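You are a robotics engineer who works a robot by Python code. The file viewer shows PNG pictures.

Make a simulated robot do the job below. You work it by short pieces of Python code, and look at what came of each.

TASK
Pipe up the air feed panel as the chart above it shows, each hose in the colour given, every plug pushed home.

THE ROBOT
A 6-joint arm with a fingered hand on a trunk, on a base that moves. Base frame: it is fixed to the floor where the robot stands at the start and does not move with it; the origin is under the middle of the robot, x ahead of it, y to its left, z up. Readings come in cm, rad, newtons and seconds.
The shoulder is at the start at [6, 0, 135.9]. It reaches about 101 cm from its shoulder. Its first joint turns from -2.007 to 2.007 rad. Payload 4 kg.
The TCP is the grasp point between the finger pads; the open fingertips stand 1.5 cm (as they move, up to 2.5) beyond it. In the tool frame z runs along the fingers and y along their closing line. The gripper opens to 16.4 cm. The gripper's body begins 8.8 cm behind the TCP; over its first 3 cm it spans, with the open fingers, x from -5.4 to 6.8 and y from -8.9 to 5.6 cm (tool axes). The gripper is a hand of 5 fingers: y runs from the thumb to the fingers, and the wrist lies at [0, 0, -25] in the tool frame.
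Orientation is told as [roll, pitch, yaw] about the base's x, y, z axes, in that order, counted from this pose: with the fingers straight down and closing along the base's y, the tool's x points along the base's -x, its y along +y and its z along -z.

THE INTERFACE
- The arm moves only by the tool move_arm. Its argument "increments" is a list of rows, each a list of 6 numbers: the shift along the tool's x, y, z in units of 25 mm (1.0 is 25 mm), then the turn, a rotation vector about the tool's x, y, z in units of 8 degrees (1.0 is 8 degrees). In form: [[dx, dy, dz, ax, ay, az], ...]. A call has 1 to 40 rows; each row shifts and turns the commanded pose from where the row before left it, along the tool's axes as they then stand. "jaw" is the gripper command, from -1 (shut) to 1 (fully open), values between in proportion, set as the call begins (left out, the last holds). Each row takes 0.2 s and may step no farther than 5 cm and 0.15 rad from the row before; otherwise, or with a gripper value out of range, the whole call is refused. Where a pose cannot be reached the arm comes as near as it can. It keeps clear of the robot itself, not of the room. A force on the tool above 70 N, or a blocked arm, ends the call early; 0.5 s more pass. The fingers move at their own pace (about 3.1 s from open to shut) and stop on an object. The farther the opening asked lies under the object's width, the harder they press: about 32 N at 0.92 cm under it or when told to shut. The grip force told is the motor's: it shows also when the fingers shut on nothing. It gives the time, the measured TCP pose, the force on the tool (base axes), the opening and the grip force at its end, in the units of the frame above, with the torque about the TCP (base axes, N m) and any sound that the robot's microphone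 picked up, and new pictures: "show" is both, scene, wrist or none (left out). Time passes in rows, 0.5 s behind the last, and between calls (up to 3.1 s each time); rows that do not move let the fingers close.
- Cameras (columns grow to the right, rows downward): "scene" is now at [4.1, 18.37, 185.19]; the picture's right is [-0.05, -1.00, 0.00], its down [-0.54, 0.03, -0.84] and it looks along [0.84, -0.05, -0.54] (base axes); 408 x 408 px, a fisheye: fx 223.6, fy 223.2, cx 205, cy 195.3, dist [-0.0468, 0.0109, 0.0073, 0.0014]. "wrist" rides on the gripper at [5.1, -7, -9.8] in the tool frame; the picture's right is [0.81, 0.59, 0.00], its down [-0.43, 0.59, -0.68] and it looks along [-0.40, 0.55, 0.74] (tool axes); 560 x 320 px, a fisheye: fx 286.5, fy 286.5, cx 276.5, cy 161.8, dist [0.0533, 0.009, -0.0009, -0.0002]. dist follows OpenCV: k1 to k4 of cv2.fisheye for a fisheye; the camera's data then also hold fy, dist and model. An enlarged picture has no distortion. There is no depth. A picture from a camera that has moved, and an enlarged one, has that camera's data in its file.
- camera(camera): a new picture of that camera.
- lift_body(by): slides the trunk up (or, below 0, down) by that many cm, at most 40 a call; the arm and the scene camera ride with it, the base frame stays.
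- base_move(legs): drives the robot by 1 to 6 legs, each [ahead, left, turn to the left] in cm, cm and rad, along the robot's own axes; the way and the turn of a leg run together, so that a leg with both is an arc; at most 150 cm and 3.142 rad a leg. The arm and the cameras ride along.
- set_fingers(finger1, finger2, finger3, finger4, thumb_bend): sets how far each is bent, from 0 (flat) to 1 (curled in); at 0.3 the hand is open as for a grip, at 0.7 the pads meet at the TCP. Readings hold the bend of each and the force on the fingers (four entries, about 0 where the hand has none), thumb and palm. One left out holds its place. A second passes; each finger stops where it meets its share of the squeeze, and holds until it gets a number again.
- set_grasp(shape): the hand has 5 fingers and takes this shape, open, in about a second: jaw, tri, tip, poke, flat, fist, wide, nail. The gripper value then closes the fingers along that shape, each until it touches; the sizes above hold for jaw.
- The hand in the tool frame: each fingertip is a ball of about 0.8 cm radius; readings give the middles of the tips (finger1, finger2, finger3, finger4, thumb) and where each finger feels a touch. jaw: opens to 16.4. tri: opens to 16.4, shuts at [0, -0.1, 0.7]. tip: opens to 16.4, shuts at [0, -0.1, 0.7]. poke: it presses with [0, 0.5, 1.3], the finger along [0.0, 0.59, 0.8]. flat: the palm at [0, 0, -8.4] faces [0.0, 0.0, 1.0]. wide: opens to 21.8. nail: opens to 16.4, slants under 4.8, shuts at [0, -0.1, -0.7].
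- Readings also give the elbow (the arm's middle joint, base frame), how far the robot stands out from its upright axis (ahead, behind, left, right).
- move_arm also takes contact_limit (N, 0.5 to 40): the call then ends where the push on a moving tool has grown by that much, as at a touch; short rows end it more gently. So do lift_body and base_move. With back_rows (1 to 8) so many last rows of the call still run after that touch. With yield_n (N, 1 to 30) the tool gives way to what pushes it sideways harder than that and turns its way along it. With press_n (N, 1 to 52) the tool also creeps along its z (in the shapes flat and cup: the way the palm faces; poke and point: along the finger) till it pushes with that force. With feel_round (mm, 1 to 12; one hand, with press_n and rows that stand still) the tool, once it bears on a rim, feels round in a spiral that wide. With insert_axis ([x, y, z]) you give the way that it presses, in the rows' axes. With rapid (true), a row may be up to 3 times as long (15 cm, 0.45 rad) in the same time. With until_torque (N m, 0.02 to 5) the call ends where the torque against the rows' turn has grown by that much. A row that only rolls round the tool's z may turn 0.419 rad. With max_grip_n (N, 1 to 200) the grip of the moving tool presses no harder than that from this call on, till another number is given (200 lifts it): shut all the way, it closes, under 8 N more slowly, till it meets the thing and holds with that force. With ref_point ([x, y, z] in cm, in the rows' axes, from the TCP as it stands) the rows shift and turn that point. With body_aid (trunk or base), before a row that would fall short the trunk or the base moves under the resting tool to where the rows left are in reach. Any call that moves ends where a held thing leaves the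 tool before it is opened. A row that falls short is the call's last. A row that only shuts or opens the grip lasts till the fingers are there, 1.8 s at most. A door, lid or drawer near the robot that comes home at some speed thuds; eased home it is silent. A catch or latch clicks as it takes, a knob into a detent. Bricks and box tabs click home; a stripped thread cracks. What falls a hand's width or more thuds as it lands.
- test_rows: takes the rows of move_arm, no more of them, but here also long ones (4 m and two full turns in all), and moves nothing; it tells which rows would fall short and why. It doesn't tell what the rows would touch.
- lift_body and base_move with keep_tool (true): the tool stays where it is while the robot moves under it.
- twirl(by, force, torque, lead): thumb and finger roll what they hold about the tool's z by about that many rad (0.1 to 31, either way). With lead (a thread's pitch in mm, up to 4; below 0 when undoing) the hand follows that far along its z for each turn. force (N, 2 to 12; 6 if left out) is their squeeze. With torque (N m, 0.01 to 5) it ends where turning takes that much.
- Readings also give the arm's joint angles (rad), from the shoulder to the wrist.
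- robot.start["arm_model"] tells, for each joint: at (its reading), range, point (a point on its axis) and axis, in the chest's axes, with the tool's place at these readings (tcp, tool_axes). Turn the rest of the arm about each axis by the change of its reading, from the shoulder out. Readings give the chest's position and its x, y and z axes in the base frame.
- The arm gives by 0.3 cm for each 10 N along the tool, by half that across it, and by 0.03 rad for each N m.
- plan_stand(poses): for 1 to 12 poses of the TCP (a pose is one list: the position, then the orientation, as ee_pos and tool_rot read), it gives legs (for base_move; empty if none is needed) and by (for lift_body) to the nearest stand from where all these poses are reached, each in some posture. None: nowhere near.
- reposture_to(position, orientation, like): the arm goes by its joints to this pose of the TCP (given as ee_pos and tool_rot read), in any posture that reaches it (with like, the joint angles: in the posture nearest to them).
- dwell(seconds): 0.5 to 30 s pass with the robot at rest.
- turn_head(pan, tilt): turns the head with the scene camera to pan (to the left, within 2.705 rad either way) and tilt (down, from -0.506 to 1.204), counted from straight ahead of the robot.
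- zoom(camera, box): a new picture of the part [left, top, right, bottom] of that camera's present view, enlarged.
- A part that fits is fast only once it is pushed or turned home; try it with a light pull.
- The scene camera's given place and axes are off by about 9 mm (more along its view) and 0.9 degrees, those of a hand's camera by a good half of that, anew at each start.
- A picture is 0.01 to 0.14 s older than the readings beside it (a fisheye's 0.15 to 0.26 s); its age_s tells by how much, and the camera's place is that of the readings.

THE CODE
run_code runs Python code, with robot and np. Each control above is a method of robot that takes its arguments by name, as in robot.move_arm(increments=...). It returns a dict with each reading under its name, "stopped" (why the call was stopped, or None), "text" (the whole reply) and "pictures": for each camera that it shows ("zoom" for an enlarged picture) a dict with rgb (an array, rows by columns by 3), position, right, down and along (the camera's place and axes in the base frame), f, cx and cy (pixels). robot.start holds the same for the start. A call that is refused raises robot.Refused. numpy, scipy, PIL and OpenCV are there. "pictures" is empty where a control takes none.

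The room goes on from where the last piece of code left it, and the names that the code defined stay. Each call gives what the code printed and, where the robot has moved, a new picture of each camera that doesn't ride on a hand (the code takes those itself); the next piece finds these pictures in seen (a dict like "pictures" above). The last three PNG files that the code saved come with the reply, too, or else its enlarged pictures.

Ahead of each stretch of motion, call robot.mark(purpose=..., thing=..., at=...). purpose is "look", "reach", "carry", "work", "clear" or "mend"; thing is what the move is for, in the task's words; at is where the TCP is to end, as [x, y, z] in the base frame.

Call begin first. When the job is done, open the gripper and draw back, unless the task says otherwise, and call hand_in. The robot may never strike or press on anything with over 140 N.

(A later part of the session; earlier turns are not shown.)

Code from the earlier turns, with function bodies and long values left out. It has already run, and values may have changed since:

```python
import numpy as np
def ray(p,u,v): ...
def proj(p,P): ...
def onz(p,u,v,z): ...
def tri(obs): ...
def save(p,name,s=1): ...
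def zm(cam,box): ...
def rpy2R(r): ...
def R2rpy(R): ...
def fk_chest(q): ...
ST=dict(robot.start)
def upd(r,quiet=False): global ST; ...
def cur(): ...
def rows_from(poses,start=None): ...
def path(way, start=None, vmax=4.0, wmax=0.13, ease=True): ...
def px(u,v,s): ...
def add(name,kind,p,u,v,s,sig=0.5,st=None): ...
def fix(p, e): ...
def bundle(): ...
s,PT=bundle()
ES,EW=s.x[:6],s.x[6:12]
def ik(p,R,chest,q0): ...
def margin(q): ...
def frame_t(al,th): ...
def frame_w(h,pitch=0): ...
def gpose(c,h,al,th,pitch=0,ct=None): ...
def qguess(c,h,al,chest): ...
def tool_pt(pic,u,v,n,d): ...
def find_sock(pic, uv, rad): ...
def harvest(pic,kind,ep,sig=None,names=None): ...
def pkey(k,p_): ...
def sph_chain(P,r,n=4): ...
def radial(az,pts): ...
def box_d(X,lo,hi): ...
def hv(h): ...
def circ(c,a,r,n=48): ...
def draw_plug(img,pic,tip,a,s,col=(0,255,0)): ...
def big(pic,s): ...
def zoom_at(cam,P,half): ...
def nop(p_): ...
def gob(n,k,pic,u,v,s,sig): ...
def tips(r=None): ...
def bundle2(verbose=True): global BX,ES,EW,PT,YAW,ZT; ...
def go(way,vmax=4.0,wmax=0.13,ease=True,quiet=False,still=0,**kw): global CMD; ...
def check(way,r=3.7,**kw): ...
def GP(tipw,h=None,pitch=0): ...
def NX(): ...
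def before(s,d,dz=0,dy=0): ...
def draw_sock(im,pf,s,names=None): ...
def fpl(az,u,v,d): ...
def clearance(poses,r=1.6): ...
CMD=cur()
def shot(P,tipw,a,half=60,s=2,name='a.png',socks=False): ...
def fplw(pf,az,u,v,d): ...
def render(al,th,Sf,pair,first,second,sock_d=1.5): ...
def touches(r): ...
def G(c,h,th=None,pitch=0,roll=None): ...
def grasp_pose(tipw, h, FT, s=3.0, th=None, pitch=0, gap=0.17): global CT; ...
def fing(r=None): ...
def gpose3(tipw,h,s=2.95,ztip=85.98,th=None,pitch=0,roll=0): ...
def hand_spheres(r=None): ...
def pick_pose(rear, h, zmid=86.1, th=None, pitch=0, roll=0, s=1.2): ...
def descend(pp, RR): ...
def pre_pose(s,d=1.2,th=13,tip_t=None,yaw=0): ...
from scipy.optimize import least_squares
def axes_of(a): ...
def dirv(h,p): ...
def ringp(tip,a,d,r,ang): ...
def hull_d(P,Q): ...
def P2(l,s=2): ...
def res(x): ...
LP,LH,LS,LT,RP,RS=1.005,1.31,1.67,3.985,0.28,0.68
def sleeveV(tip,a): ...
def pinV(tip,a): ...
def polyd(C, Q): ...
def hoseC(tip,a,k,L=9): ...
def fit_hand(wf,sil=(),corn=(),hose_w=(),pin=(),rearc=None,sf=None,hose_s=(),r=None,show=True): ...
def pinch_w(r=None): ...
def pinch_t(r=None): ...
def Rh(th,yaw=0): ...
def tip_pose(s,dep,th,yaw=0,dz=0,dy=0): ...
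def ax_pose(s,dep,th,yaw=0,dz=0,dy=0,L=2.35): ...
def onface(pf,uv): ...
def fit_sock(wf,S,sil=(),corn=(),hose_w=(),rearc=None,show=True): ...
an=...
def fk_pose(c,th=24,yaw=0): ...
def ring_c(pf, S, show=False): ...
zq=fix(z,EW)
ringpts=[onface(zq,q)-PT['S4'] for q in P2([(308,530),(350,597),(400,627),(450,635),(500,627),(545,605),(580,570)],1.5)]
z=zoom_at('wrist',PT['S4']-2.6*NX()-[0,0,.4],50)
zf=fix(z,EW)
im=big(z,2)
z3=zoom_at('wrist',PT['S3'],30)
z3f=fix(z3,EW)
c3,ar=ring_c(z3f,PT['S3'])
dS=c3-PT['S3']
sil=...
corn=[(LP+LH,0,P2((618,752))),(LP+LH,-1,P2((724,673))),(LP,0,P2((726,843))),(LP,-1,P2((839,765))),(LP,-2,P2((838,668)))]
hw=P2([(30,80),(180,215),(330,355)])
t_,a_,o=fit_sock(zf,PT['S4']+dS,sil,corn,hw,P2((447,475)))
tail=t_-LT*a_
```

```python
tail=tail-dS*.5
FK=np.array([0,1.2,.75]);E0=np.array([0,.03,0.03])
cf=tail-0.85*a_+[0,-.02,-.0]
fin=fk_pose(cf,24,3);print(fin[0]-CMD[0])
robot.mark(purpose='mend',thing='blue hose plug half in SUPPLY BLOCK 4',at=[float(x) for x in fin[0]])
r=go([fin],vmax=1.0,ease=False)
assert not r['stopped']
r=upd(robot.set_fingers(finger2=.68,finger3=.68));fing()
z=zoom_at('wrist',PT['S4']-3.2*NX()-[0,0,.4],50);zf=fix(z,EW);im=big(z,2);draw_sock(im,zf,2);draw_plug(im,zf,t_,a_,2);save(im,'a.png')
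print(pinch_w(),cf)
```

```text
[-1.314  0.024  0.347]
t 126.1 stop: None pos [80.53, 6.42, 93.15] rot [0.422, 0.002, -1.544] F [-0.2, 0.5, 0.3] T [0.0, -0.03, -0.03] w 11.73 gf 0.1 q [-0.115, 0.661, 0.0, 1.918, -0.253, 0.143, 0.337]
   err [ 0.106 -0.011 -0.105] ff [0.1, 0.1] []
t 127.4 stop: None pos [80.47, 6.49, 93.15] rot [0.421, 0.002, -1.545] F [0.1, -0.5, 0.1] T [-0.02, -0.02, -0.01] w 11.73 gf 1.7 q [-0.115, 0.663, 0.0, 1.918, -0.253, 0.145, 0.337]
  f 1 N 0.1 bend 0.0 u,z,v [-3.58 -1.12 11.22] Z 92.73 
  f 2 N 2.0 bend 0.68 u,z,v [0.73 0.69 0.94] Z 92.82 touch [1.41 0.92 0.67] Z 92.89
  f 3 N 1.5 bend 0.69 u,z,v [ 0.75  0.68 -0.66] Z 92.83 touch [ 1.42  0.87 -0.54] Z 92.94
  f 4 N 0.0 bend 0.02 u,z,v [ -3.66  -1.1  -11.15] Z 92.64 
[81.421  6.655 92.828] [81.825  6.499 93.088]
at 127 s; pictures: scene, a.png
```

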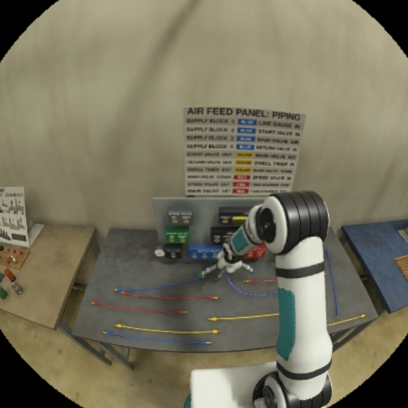

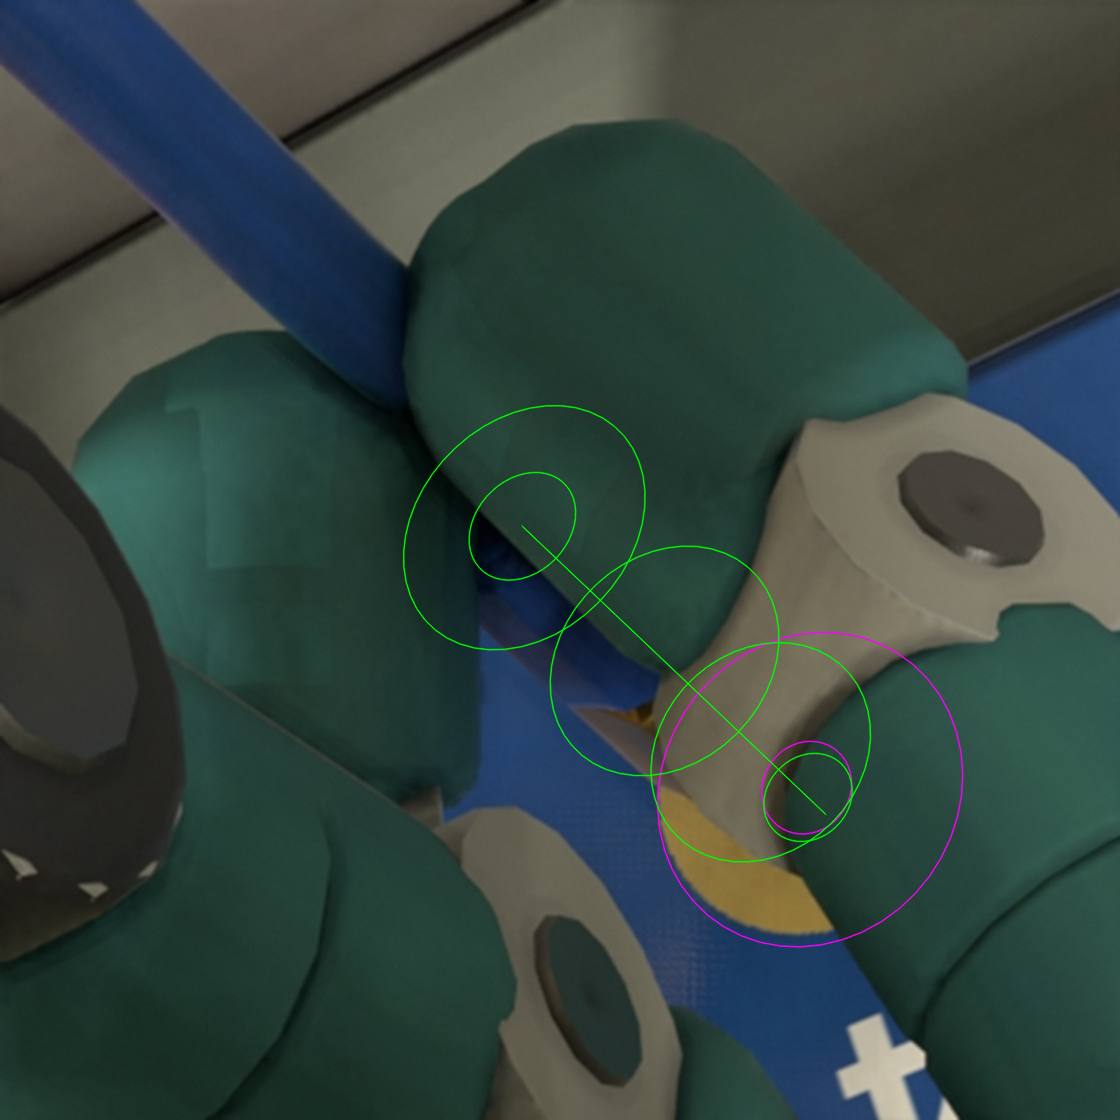

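```python
z3=zoom_at('wrist',PT['S3'],30);z3f=fix(z3,EW);c3,ar=ring_c(z3f,PT['S3']);dS=c3-PT['S3'];print(dS,ar)
sil=P2([(480,624),(525,665),(570,705)])
corn=[(LP+LH,1,P2((575,707))),(LP+LH,0,P2((650,718)))]
hw=P2([(70,35),(200,165),(345,312)])
t2,a2,o=fit_sock(zf,PT['S4']+dS,sil,corn,hw);print(np.round(o.fun,1),t2-LT*a2)
z=zoom_at('wrist',PT['S4']-1.5*NX()-[0,0,.0],22);save(z,'a.png',1.5)
w=robot.camera(camera='wrist')['pictures']['wrist'];save(w,'b.png',2)
print(ST['text'])
```

```text
[ 0.     0.016 -0.112] 0.09936227866170468
depth 0.93 dy 0.00 dz -0.00 head 6.5 pitch 26.8 sd [0.106 0.04  0.063 1.901 3.294] rms 0.21
[ 0.5  0.2 -0.2 -0.3  0.2  0.   0.1 -0.1  0.2  0.1  0.1 -0.   0.  -0. ] [83.454  6.061 92.241]
clock: 127.4
ee_pos: [80.47, 6.49, 93.15]
tool_rot: [0.421, 0.002, -1.545]
wrist_force: [0.1, -0.5, 0.1]
mean force: [0.18, 0.04, 0.62]
torque: [-0.02, -0.02, -0.01]
grip_width: 11.73
gripper_force: 1.7
shape: fingers
bend: [0.0, 0.68, 0.69, 0.02, 1.0]
finger forces: [0.1, 2.0, 1.5, 0.0, 0.0, 0.0]
fingertips: [[11.22, -3.58, -1.12], [0.94, 0.73, 0.69], [-0.66, 0.75, 0.68], [-11.15, -3.66, -1.1], [0.05, 2.9, -4.05]]
touch: [-, [0.67, 1.41, 0.92], [-0.54, 1.42, 0.87], -, -]
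joint angles: [-0.115, 0.663, 0.0, 1.918, -0.253, 0.145, 0.337]
elbow: [45.3, 2.82, 148.28]
trunk travel left (down, up): [-75.7, 23.3]
robot x, y, heading: [14.47, 0.01, 0.008]
stands out: [68.8, 33.2, 30.8, 30.8]
chest position: [15.05, 0.1, 122.92]
chest axes: [[1.0, 0.0045, -0.0018], [-0.0045, 1.0, -0.001], [0.0018, 0.0011, 1.0]]
head pan, tilt: [-0.052, 0.572]
at 128 s; pictures: a.png, b.png
```

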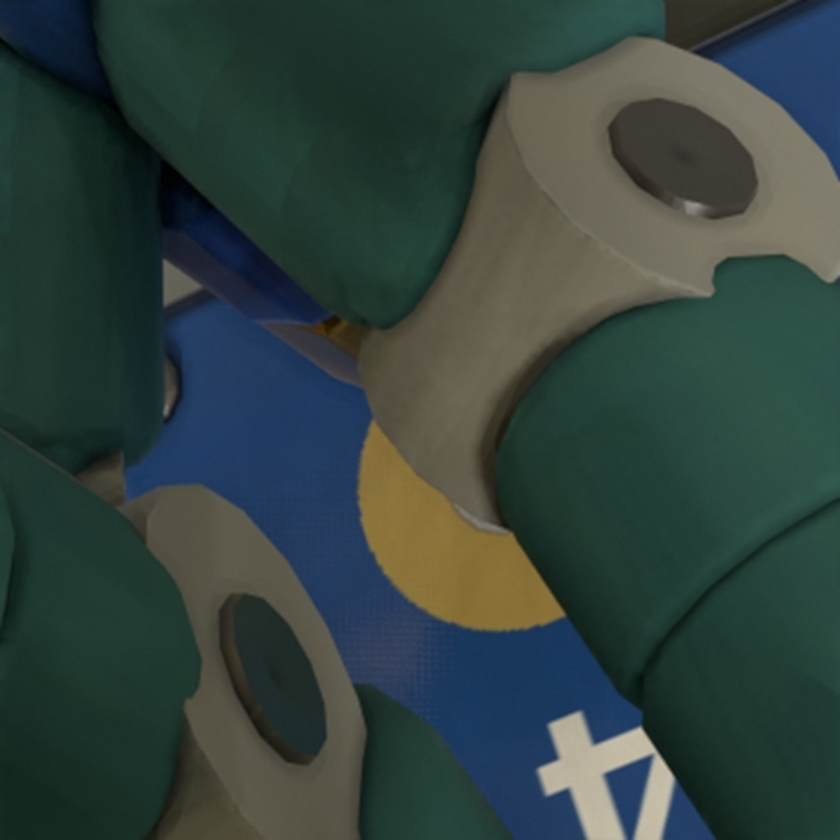

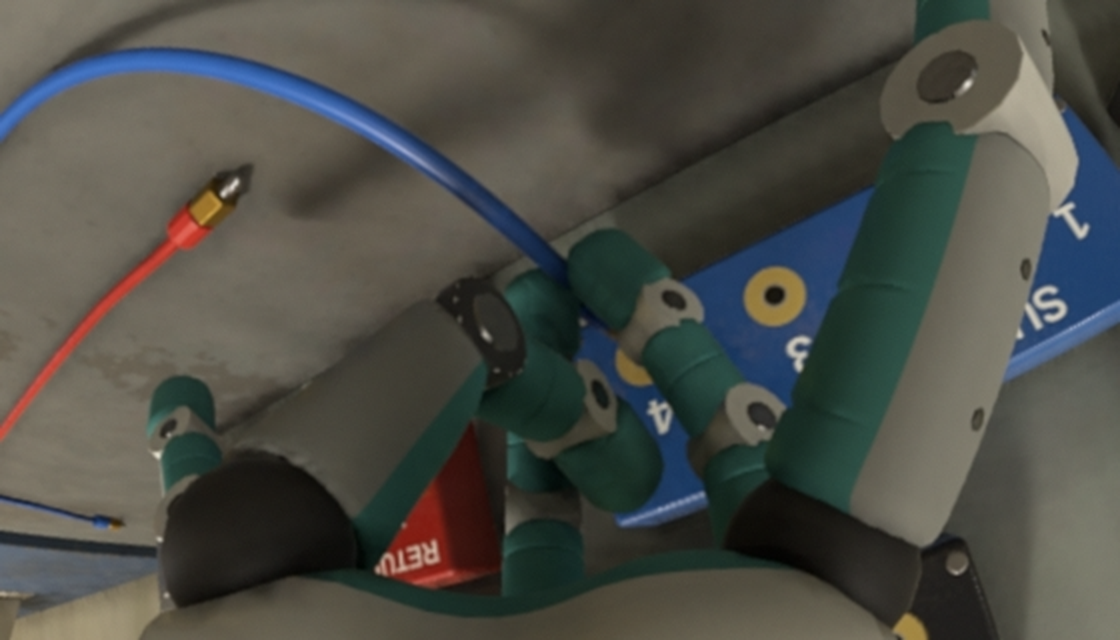

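```python
p,R=cur()
z=zoom_at('wrist',pinch_w()+[.3,0,0],45);zf=fix(z,EW);save(z,'a.png',2)
zs=zoom_at('scene',p+R@np.array([0,-1,1.]),25);zsf=fix(zs,ES);save(zs,'b.png',2.5)
```

```text
at 128 s; pictures: a.png, b.png
```

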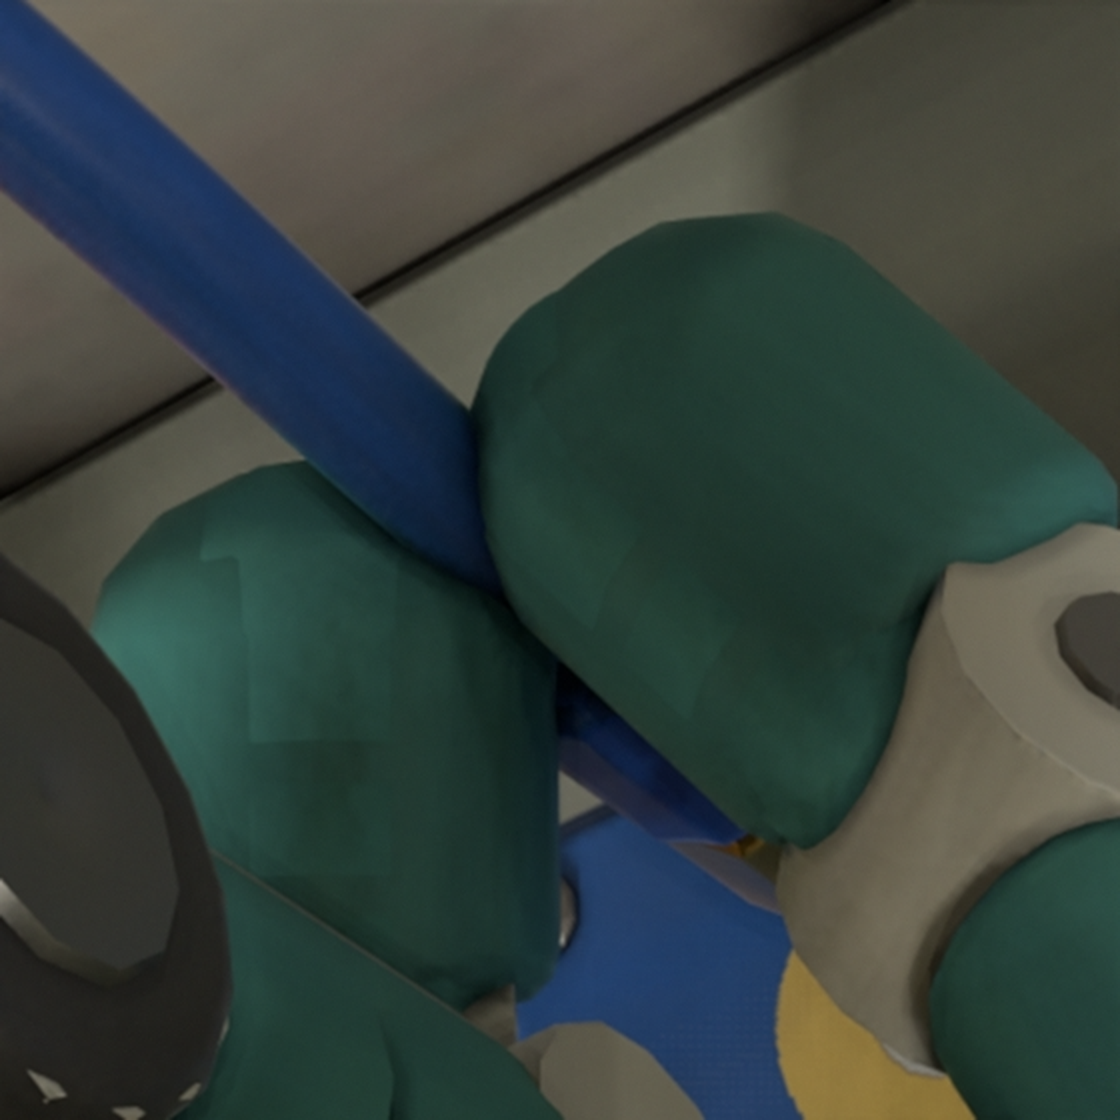

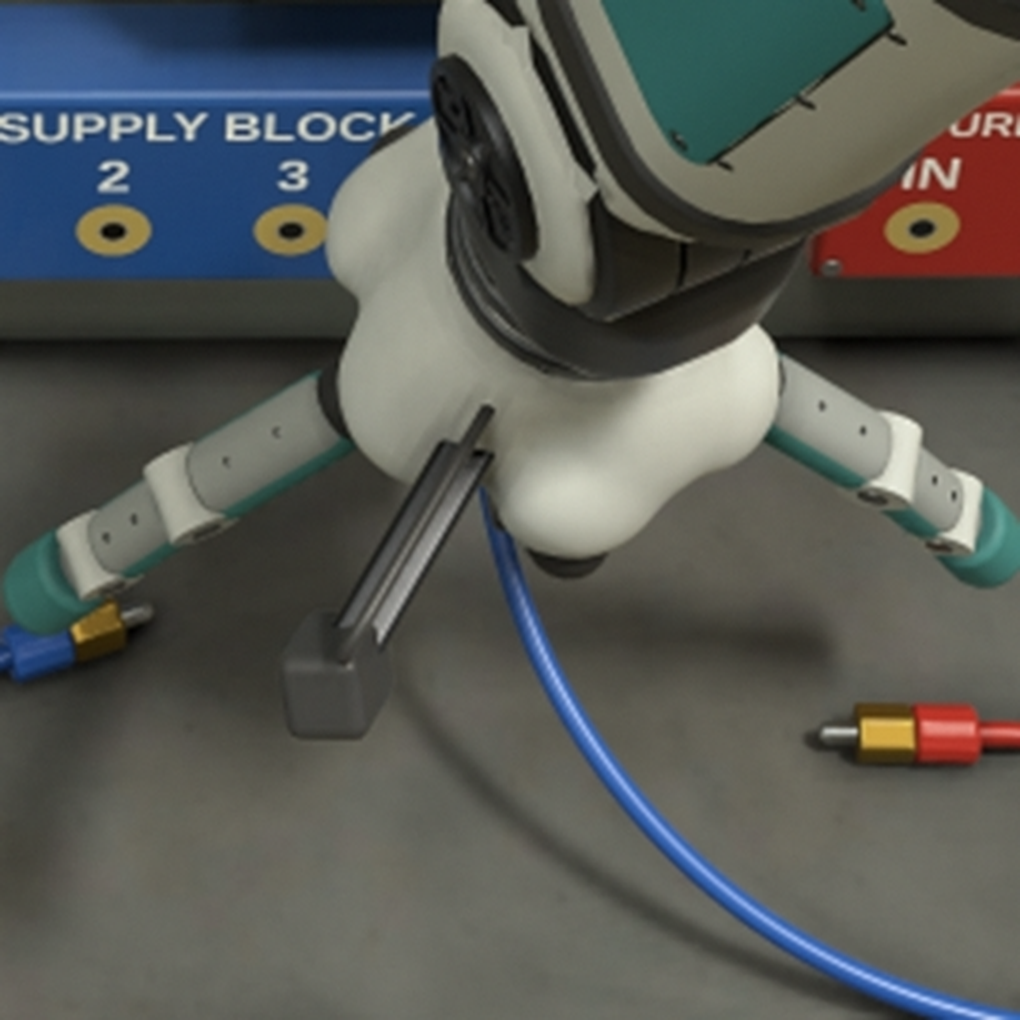

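```python
def fit_hose(wf,sil=(),corn=(),hose_w=(),sf=None,hose_s=(),hsil=(),r=None):
    r=r or ST;mid=pinch_w(r);pxcm=wf['f']/14
    def res(x):
        tip=x[:3];a=dirv(x[3],x[4]);out=[]
        if len(sil): out.append(hull_d(proj(wf,sleeveV(tip,a)),sil)/pxcm/.02)
        if len(hsil): out.append(hull_d(proj(wf,np.vstack([ringp(tip,a,d,RS,x[5]+np.arange(6)*np.pi/3) for d in(LP,LP+LH)])),hsil)/pxcm/.02)
        for (d,k,uv) in corn: out.append((proj(wf,ringp(tip,a,d,RS,x[5]+k*np.pi/3))[0]-uv)/pxcm/.025)
        C=hoseC(tip,a,x[6:10],12)
        if len(hose_w): out.append(polyd(proj(wf,C),hose_w)/pxcm/.02)
        if len(hose_s): out.append((polyd(proj(sf,C),hose_s)/(sf['f']/103)+x[10])/.03)
        l,u=axes_of(a);e=mid-tip
        out.append([(e@l)/.07,(e@u)/.25,x[10]/.1,(-e@a-LT-.7)/.2]);out.append(x[6:8]/.12);out.append(x[8:10]/.02)
        return np.concatenate([np.ravel(o) for o in out])
    best=None
    for ro in np.arange(6)*np.pi/3:
        o=least_squares(res,np.r_[mid+4.7*NX(),0,0,ro,0,0,0,0,0])
        if best is None or o.cost<best.cost: best=o
    x=best.x;J=best.jac;cov=np.linalg.inv(J.T@J+1e-6*np.eye(len(x)));tip=x[:3];a=dirv(x[3],x[4]);l,u=axes_of(a);e=mid-tip
    print('tip',tip,'head %.1f pitch %.1f'%(x[3],x[4]),'sd',np.sqrt(np.diag(cov))[:5],'rms %.2f'%np.sqrt(np.mean(best.fun**2)),'pinch from tip %.2f lat %.2f up %.2f'%(-e@a,e@l,e@u),'k',x[6:])
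    return tip,a,best
sil=P2([(561,771),(610,803),(660,835)]);hsil=P2([(700,867),(750,900),(775,912)])
corn=[(LP+LH,1,P2((668,840))),(LP+LH,0,P2((738,846)))]
hw=P2([(20,100),(139,207),(307,356)])
hs=P2([(503,545),(523,615),(550,690),(585,760)],2.5)
t2,a2,o=fit_hose(zf,sil,corn,hw,zsf,hs,hsil);print(np.round(o.fun,1),t2-PT['S4']-dS)
im=big(z,2);draw_plug(im,zf,t2,a2,2);draw_sock(im,zf,2);save(im,'a.png')
```

```text
tip [85.187  7.273 94.15 ] head 10.1 pitch 21.2 sd [0.204 0.128 0.196 2.193 3.26 ] rms 1.10 pinch from tip 4.04 lat 0.05 up 0.14 k [ 0.034 -0.019 -0.019 -0.001 -0.186]
[ 1.1  0.3 -0.6  0.8 -0.  -1.1 -1.3 -1.4  1.8  1.5  0.  -0.1 -0.1  1.  -0.3 -0.3  0.2  0.7  0.6 -1.9 -3.2  0.3 -0.2 -1.  -0.1] [-0.979  0.91   0.528]
at 128 s; pictures: a.png
```

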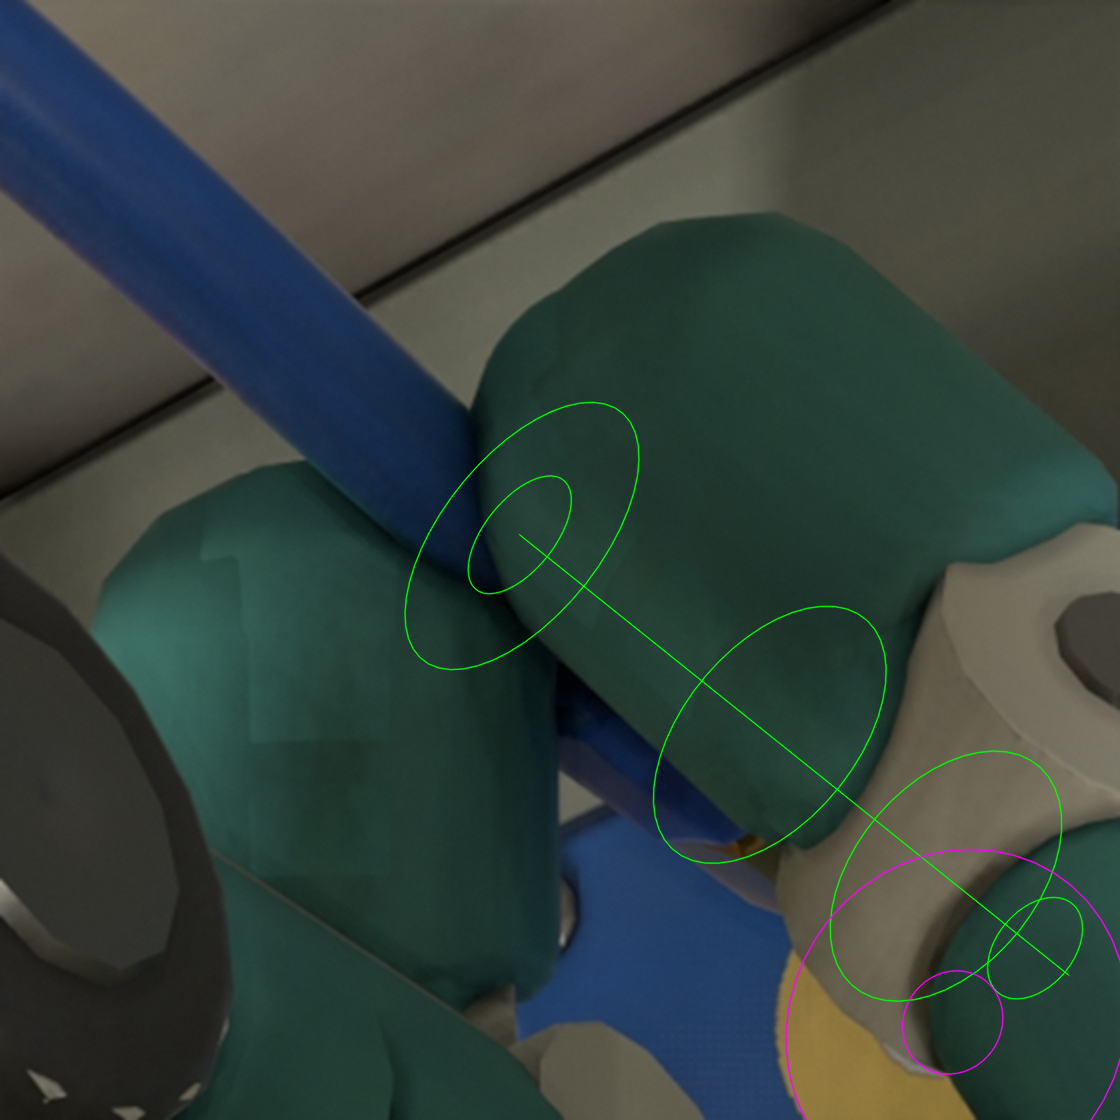

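```python
corn=[(LP+LH,1,P2((668,840))),(LP+LH,0,P2((738,846))),(LP,1,P2((757,903)))]
t2,a2,o=fit_hose(zf,sil,corn,hw,zsf,hs,hsil);print(np.round(o.fun,1),t2-PT['S4']-dS)
t3,a3,o=fit_hose(zf,sil,corn,hw,None,(),hsil);print(np.round(o.fun,1),t3-PT['S4']-dS)
z2=zoom_at('wrist',pinch_w()+[1.8,0,0],22);z2f=fix(z2,EW)
im=big(z2,2);im=np.clip((im/255.)**.6*255,0,255).astype(np.uint8);im0=im.copy();draw_plug(im,z2f,t2,a2,2);draw_sock(im,z2f,2);save(im,'a.png')
```

```text
tip [86.151  6.507 92.946] head -1.0 pitch 2.8 sd [0.146 0.07  0.096 0.783 1.259] rms 1.25 pinch from tip 4.73 lat 0.07 up 0.11 k [-0.005 -0.08  -0.015  0.003 -0.   ]
[ 0.3 -0.2 -0.6  0.4 -0.1  0.  -3.9 -2.5  3.8  1.5  0.4  0.7  0.3 -0.2 -0.1  0.3 -0.6  0.4 -0.1  1.   0.4 -0.   0.2 -0.  -0.7 -0.8  0.1] [-0.015  0.144 -0.677]
tip [86.149  6.504 92.948] head -1.1 pitch 2.8 sd [0.149 0.071 0.096 0.857 1.282] rms 1.33 pinch from tip 4.73 lat 0.06 up 0.11 k [ 0.017 -0.009 -0.005  0.003  0.   ]
[ 0.5 -0.1 -0.5  0.4 -0.2  0.  -3.9 -2.5  3.8  1.5  0.3  0.7 -0.  -0.1  0.2  0.9  0.4  0.   0.2  0.1 -0.1 -0.3  0.1] [-0.017  0.142 -0.674]
at 128 s; pictures: a.png
```

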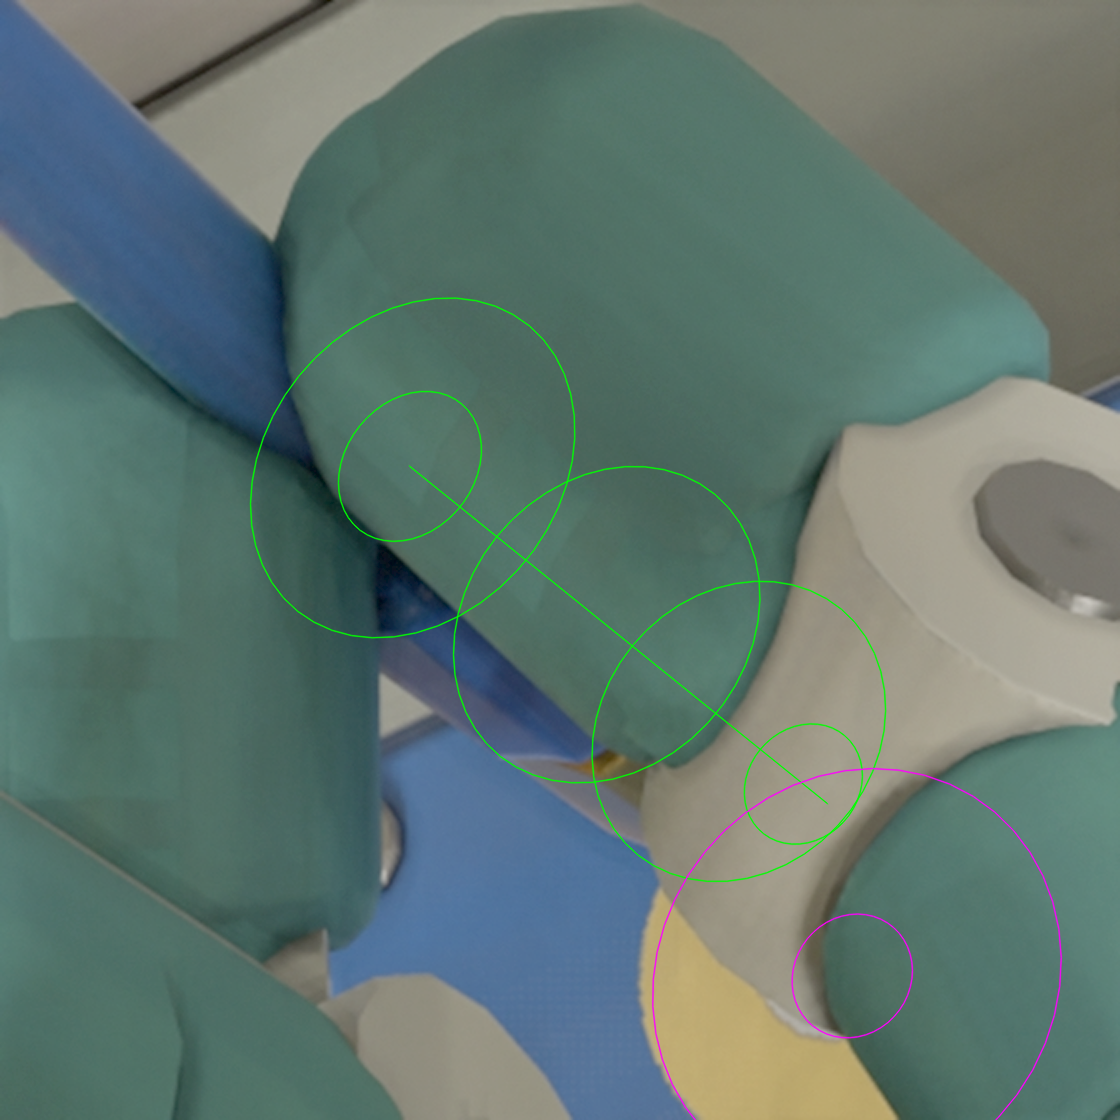

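```python
sil2=P2([(382,672),(440,715),(490,752)]);hsil2=P2([(540,785),(600,822),(643,846)])
corn2=[(LP+LH,1,P2((500,757))),(LP+LH,0,P2((606,772))),(LP,1,P2((620,833)))]
hw2=P2([(30,135),(130,222),(200,288)])
t2,a2,o=fit_hose(z2f,sil2,corn2,hw2,zsf,hs,hsil2);print(np.round(o.fun,1));d=PT['S4']+dS-t2;print(d)
assert np.abs(d-[0,-.14,.68]).max()<.25
way=[(CMD[0]+[-.25,d[1]*.6,d[2]*.6],CMD[1]),(CMD[0]+[-.1,d[1],d[2]],CMD[1]),(CMD[0]+[1.3,d[1]-.03,d[2]+.05],CMD[1])]
robot.mark(purpose='work',thing='blue hose plug into SUPPLY BLOCK 4',at=[float(x) for x in way[-1][0]])
r=go(way,vmax=.4,ease=False,contact_limit=8,still=1);fing()
z=zoom_at('wrist',PT['S4']-2.2*NX()-[0,0,.0],40);zf=fix(z,EW);im=big(z,2);draw_sock(im,zf,2);draw_plug(im,zf,PT['S4']+NX(),NX(),2);save(im,'a.png')
print(pinch_w()-PT['S4']);print(r['text'][:900])
```

```text
tip [86.149  6.496 92.95 ] head -1.4 pitch 2.3 sd [0.147 0.071 0.096 0.814 1.246] rms 0.86 pinch from tip 4.73 lat 0.04 up 0.07 k [-0.009 -0.074 -0.012  0.005  0.013]
[-0.1  0.1  0.2  0.4 -0.4 -0.  -2.2 -2.1  2.5  1.1 -0.1  0.9  0.2  0.3 -0.3  0.3 -0.5  0.3 -0.1  0.6  0.3  0.1  0.2 -0.1 -0.6 -0.6  0.2]
[ 0.016 -0.134  0.673]
t 129.4 stop: stopped in row 7: the force on the tool changed by as much as was asked; the commanded pose now lies on the row's line, as far along as the tool got pos [80.54, 6.22, 94.04] rot [0.409, 0.0, -1.544] F [-5.5, 0.2, -0.5] T [-0.02, 0.06, -0.04] w 11.73 gf 2.7 q [-0.112, 0.654, 0.0, 1.902, -0.201, 0.18, 0.281]
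   err [0. 0. 0.] ff [3.2, 3.0] []
  f 1 N 0.1 bend 0.0 u,z,v [-3.58 -1.12 11.22] Z 93.64 
  f 2 N 3.2 bend 0.69 u,z,v [0.73 0.69 0.94] Z 93.70 touch [1.35 1.06 0.67] Z 93.60
  f 3 N 3.0 bend 0.68 u,z,v [ 0.75  0.71 -0.87] Z 93.69 touch [ 1.29  1.05 -0.56] Z 93.59
  f 4 N 0.1 bend 0.02 u,z,v [ -3.66  -1.1  -11.15] Z 93.59 
[-4.669 -0.066 -0.042]
clock: 129.4
ee_pos: [80.54, 6.22, 94.04]
tool_rot: [0.409, 0.0, -1.544]
wrist_force: [-5.5, 0.2, -0.5]
torque: [-0.02, 0.06, -0.04]
grip_width: 11.73
gripper_force: 2.7
shape: fingers
bend: [0.0, 0.69, 0.68, 0.02, 1.0]
finger forces: [0.1, 3.2, 3.0, 0.1, 0.0, 0.0]
fingertips: [[11.22, -3.58, -1.12], [0.94, 0.73, 0.69], [-0.87, 0.75, 0.71], [-11.15, -3.66, -1.1], [0.05, 2.9, -4.05]]
touch: [-, [0.67, 1.35, 1.06], [-0.56, 1.29, 1.05], -, -]
joint angles: [-0.112, 0.654, 0.0, 1.902, -0.201, 0.18, 0.281]
elbow: [45.04, 2.94, 148.61]
joints allow a turn about the tool's z of: [2.793, -3.316]
trunk travel left (down, up): [-75.7, 23.3]
robot x, y, heading: [14.46, 0.01, 0.008]
stands out: [69.2, 33.2, 30.8, 30.8]
chest position: [15.02, 0.12, 122.83]
chest axes: [[1.0, 0.0046, -0.001], [-0.0046, 1.0, -0.001], [0.001, 0.001, 1.0]]
head pan, tilt: [-0.052, 0.572]
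stopped in row 7: the force on
at 130 s; pictures: scene, a.png
```

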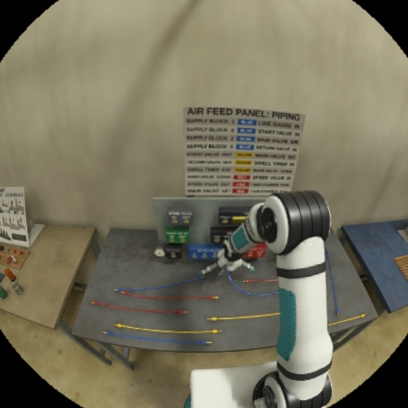

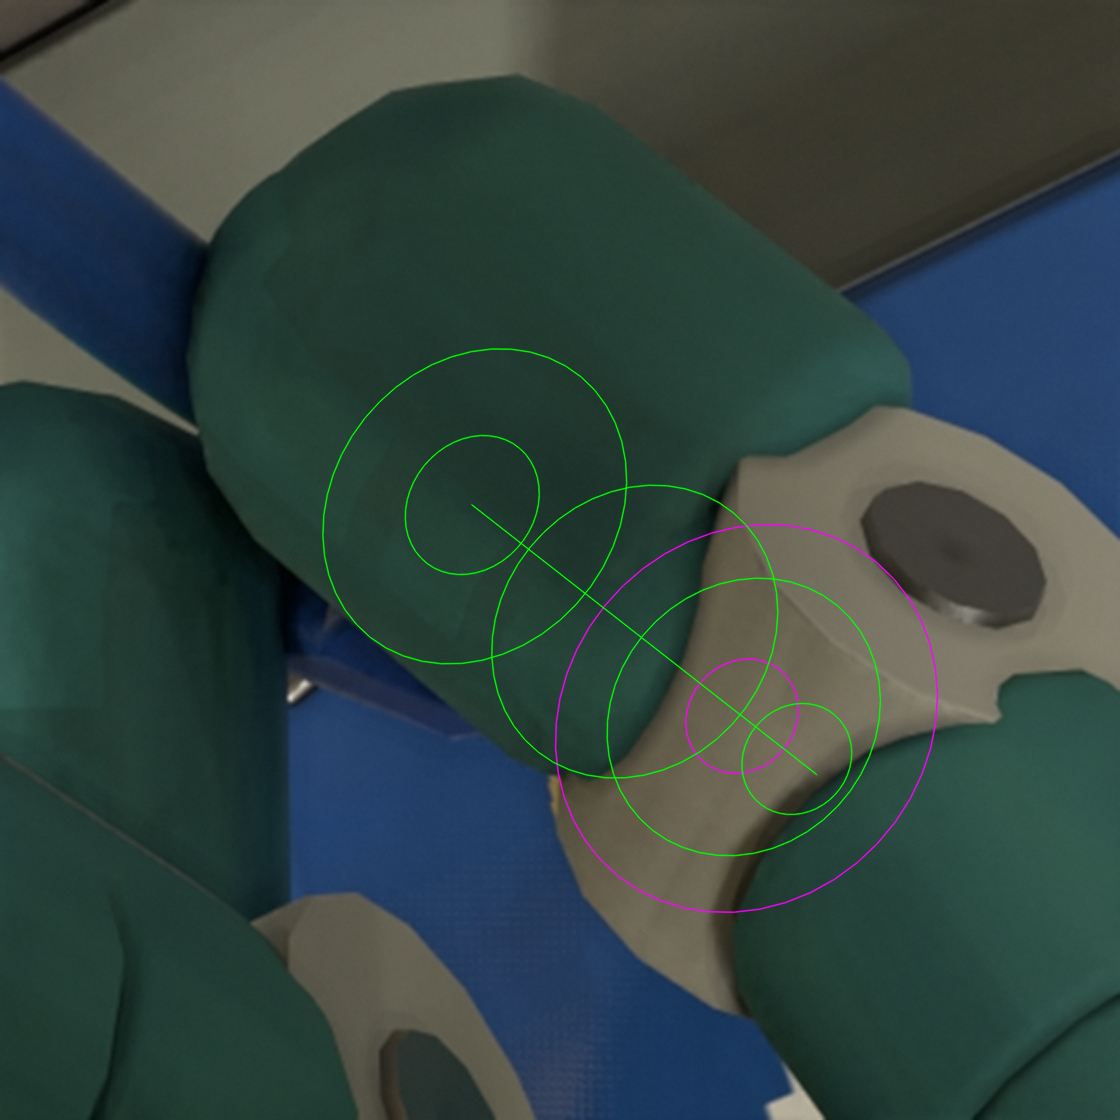

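```python
z3=zoom_at('wrist',PT['S3'],30);z3f=fix(z3,EW);c3,ar=ring_c(z3f,PT['S3']);dS=c3-PT['S3'];print(dS,ar)
z2=zoom_at('wrist',pinch_w()+[.3,0,0],36);z2f=fix(z2,EW)
im=big(z2,2);im=np.clip((im/255.)**.6*255,0,255).astype(np.uint8);save(im,'a.png')
p,R=cur();zs=zoom_at('scene',p+R@np.array([0,-1,1.]),25);zsf=fix(zs,ES);save(zs,'b.png',2.5)
```

```text
[-0.005 -0.18  -0.128] 0.09584897508243982
at 130 s; pictures: a.png, b.png
```

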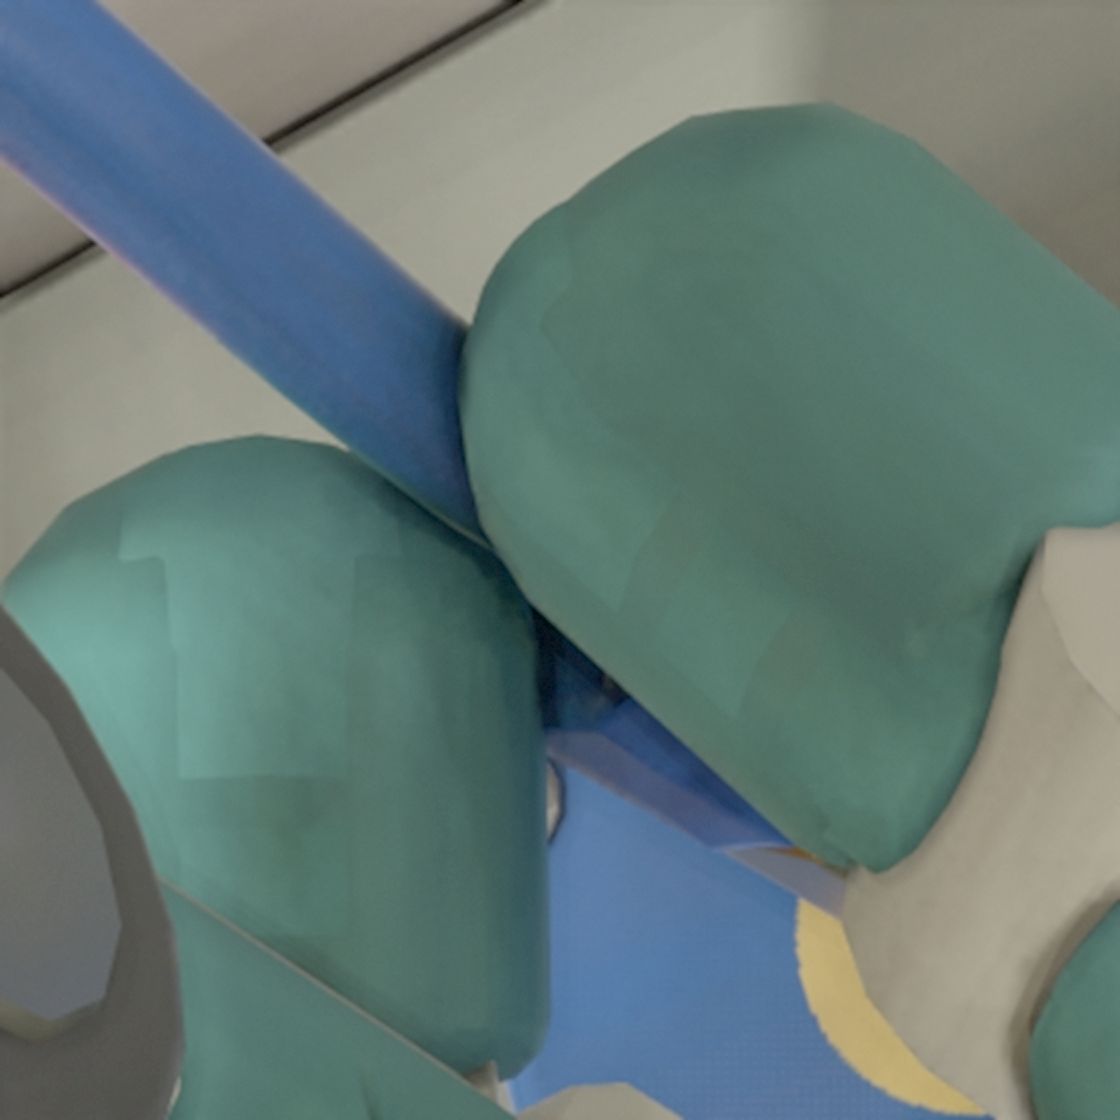

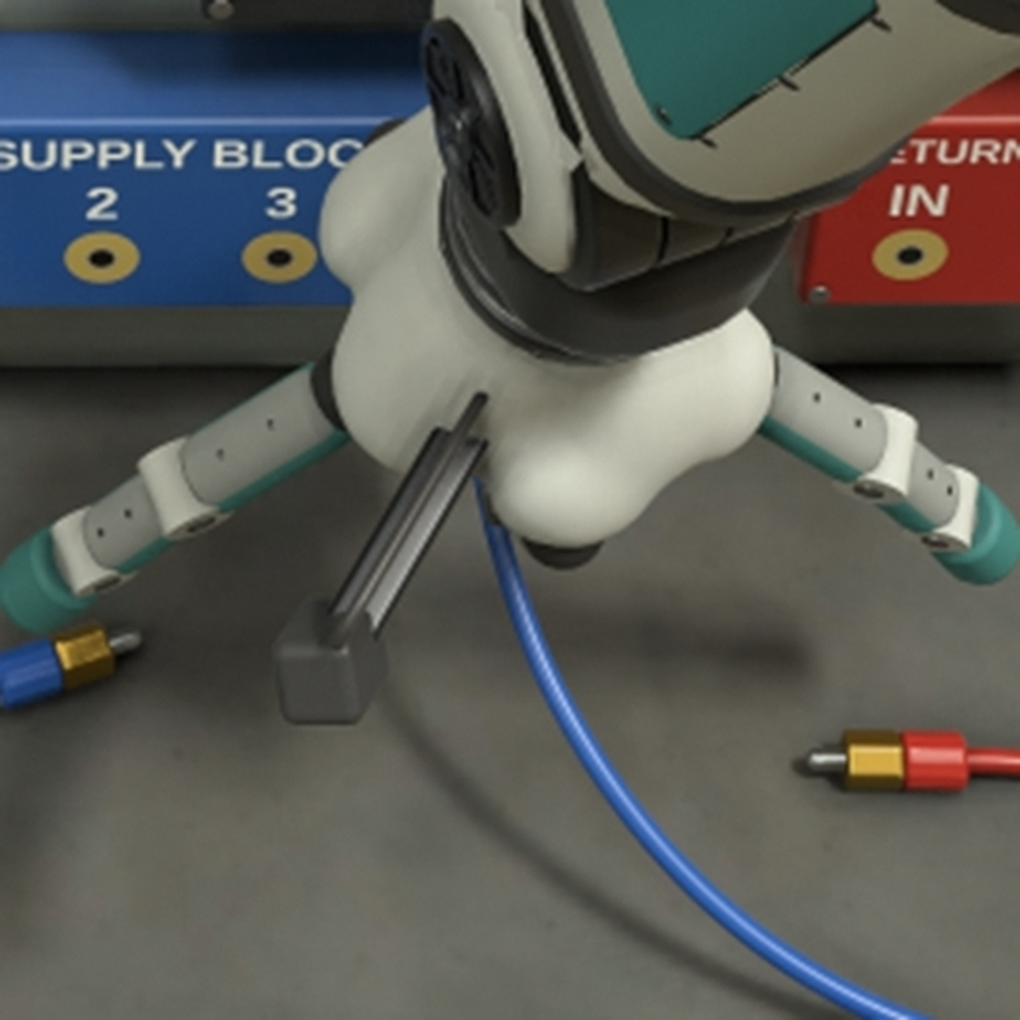

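```python
way=[(CMD[0]+[-.6,0.1,0],CMD[1])]
robot.mark(purpose='mend',thing='blue hose plug, missed SUPPLY BLOCK 4',at=[float(x) for x in way[-1][0]])
r=go(way,vmax=.6,ease=False,still=1);fing()
z3=zoom_at('wrist',PT['S3'],30);z3f=fix(z3,EW);c3,ar=ring_c(z3f,PT['S3']);dS=c3-PT['S3'];print(dS,ar)
def gam(im,g=.6): return np.clip((im/255.)**g*255,0,255).astype(np.uint8)
z2=zoom_at('wrist',pinch_w()+[.6,0,0],36);z2f=fix(z2,EW);save(gam(big(z2,2)),'a.png')
p,R=cur();zs=zoom_at('scene',p+R@np.array([0,-1,1.]),25);zsf=fix(zs,ES);save(zs,'b.png',2.5)
```

```text
t 130.8 stop: None pos [80.41, 6.32, 94.01] rot [0.414, 0.0, -1.545] F [-0.9, 1.2, 0.0] T [-0.02, -0.02, 0.05] w 11.73 gf 1.2 q [-0.113, 0.646, 0.0, 1.918, -0.22, 0.168, 0.3]
   err [ 0.47  0.   -0.03] ff [1.0, 1.1] []
  f 1 N 0.0 bend 0.0 u,z,v [-3.58 -1.12 11.22] Z 93.60 
  f 2 N 1.0 bend 0.69 u,z,v [1.15 0.61 0.63] Z 93.91 touch [1.53 1.17 0.44] Z 93.55
  f 3 N 1.1 bend 0.66 u,z,v [ 1.11  0.61 -1.12] Z 93.90 touch [ 1.73  0.96 -0.83] Z 93.83
  f 4 N 0.0 bend 0.02 u,z,v [ -3.66  -1.1  -11.15] Z 93.54 
[-0.001 -0.045 -0.033] 0.09607112062564052
at 131 s; pictures: scene, a.png, b.png
```

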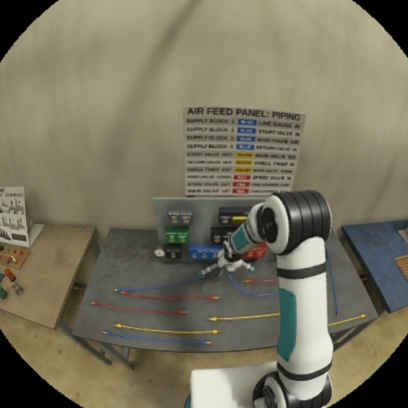

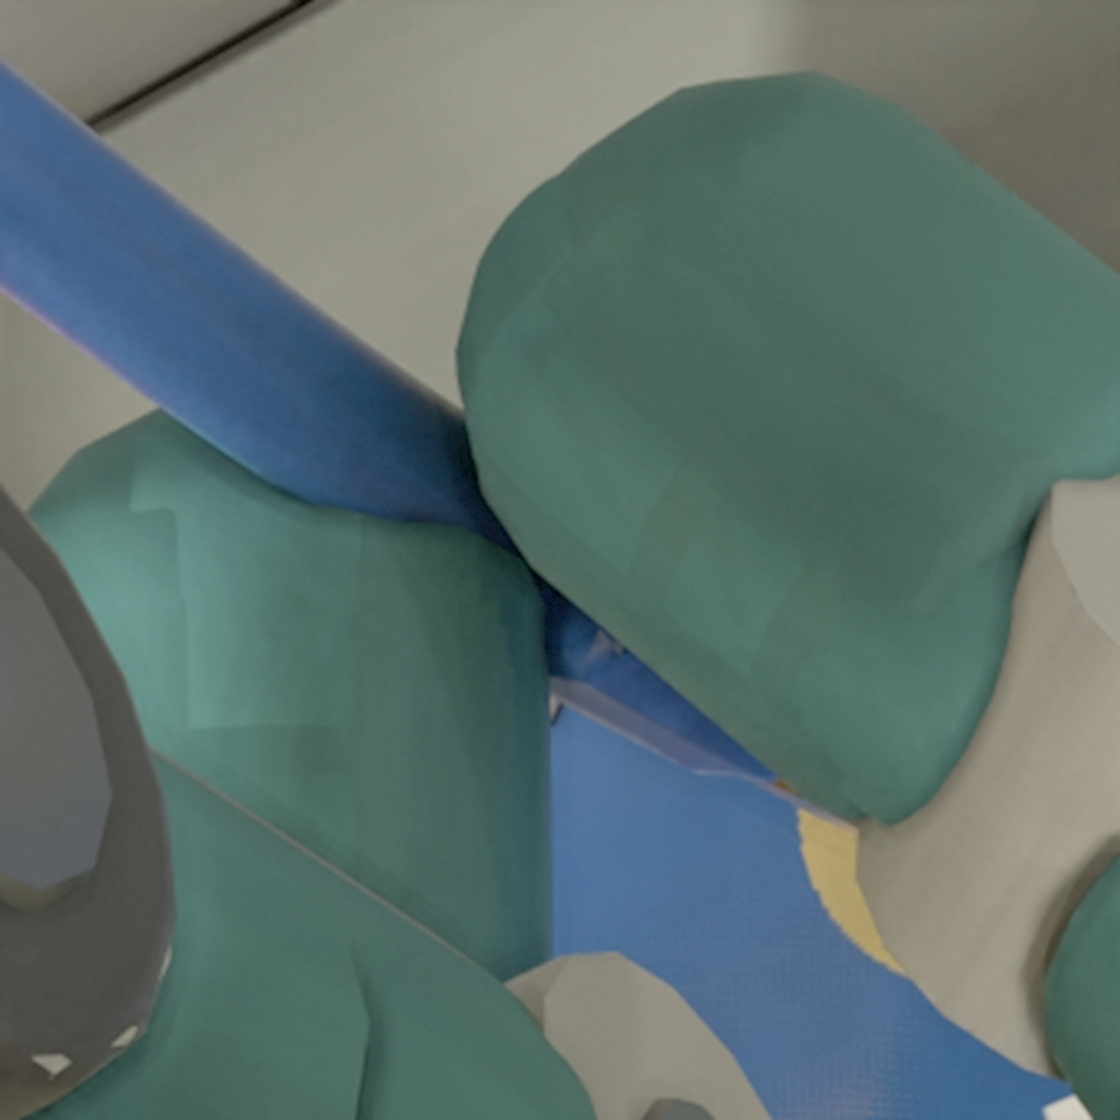

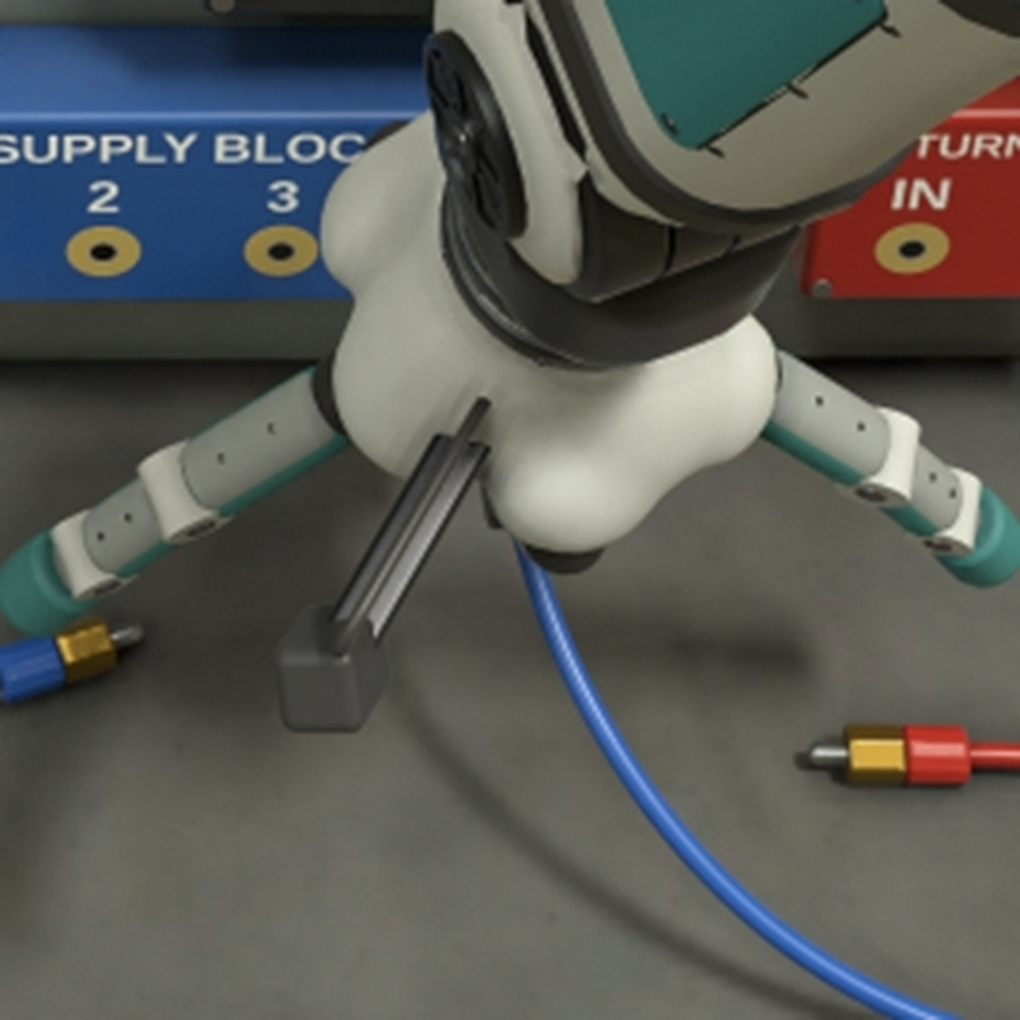

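```python
z2=zoom_at('wrist',pinch_w()+[1.2,-.2,0],24);z2f=fix(z2,EW);save(gam(big(z2,2),.5),'a.png')
z3=zoom_at('wrist',PT['S3'],30);z3f=fix(z3,EW);c3,ar=ring_c(z3f,PT['S3']);dS=c3-PT['S3'];print(dS,ar)
w=robot.camera(camera='wrist')['pictures']['wrist'];save(w,'b.png',2)
```

```text
[-0.001 -0.045 -0.033] 0.0960323275222181
at 131 s; pictures: a.png, b.png
```

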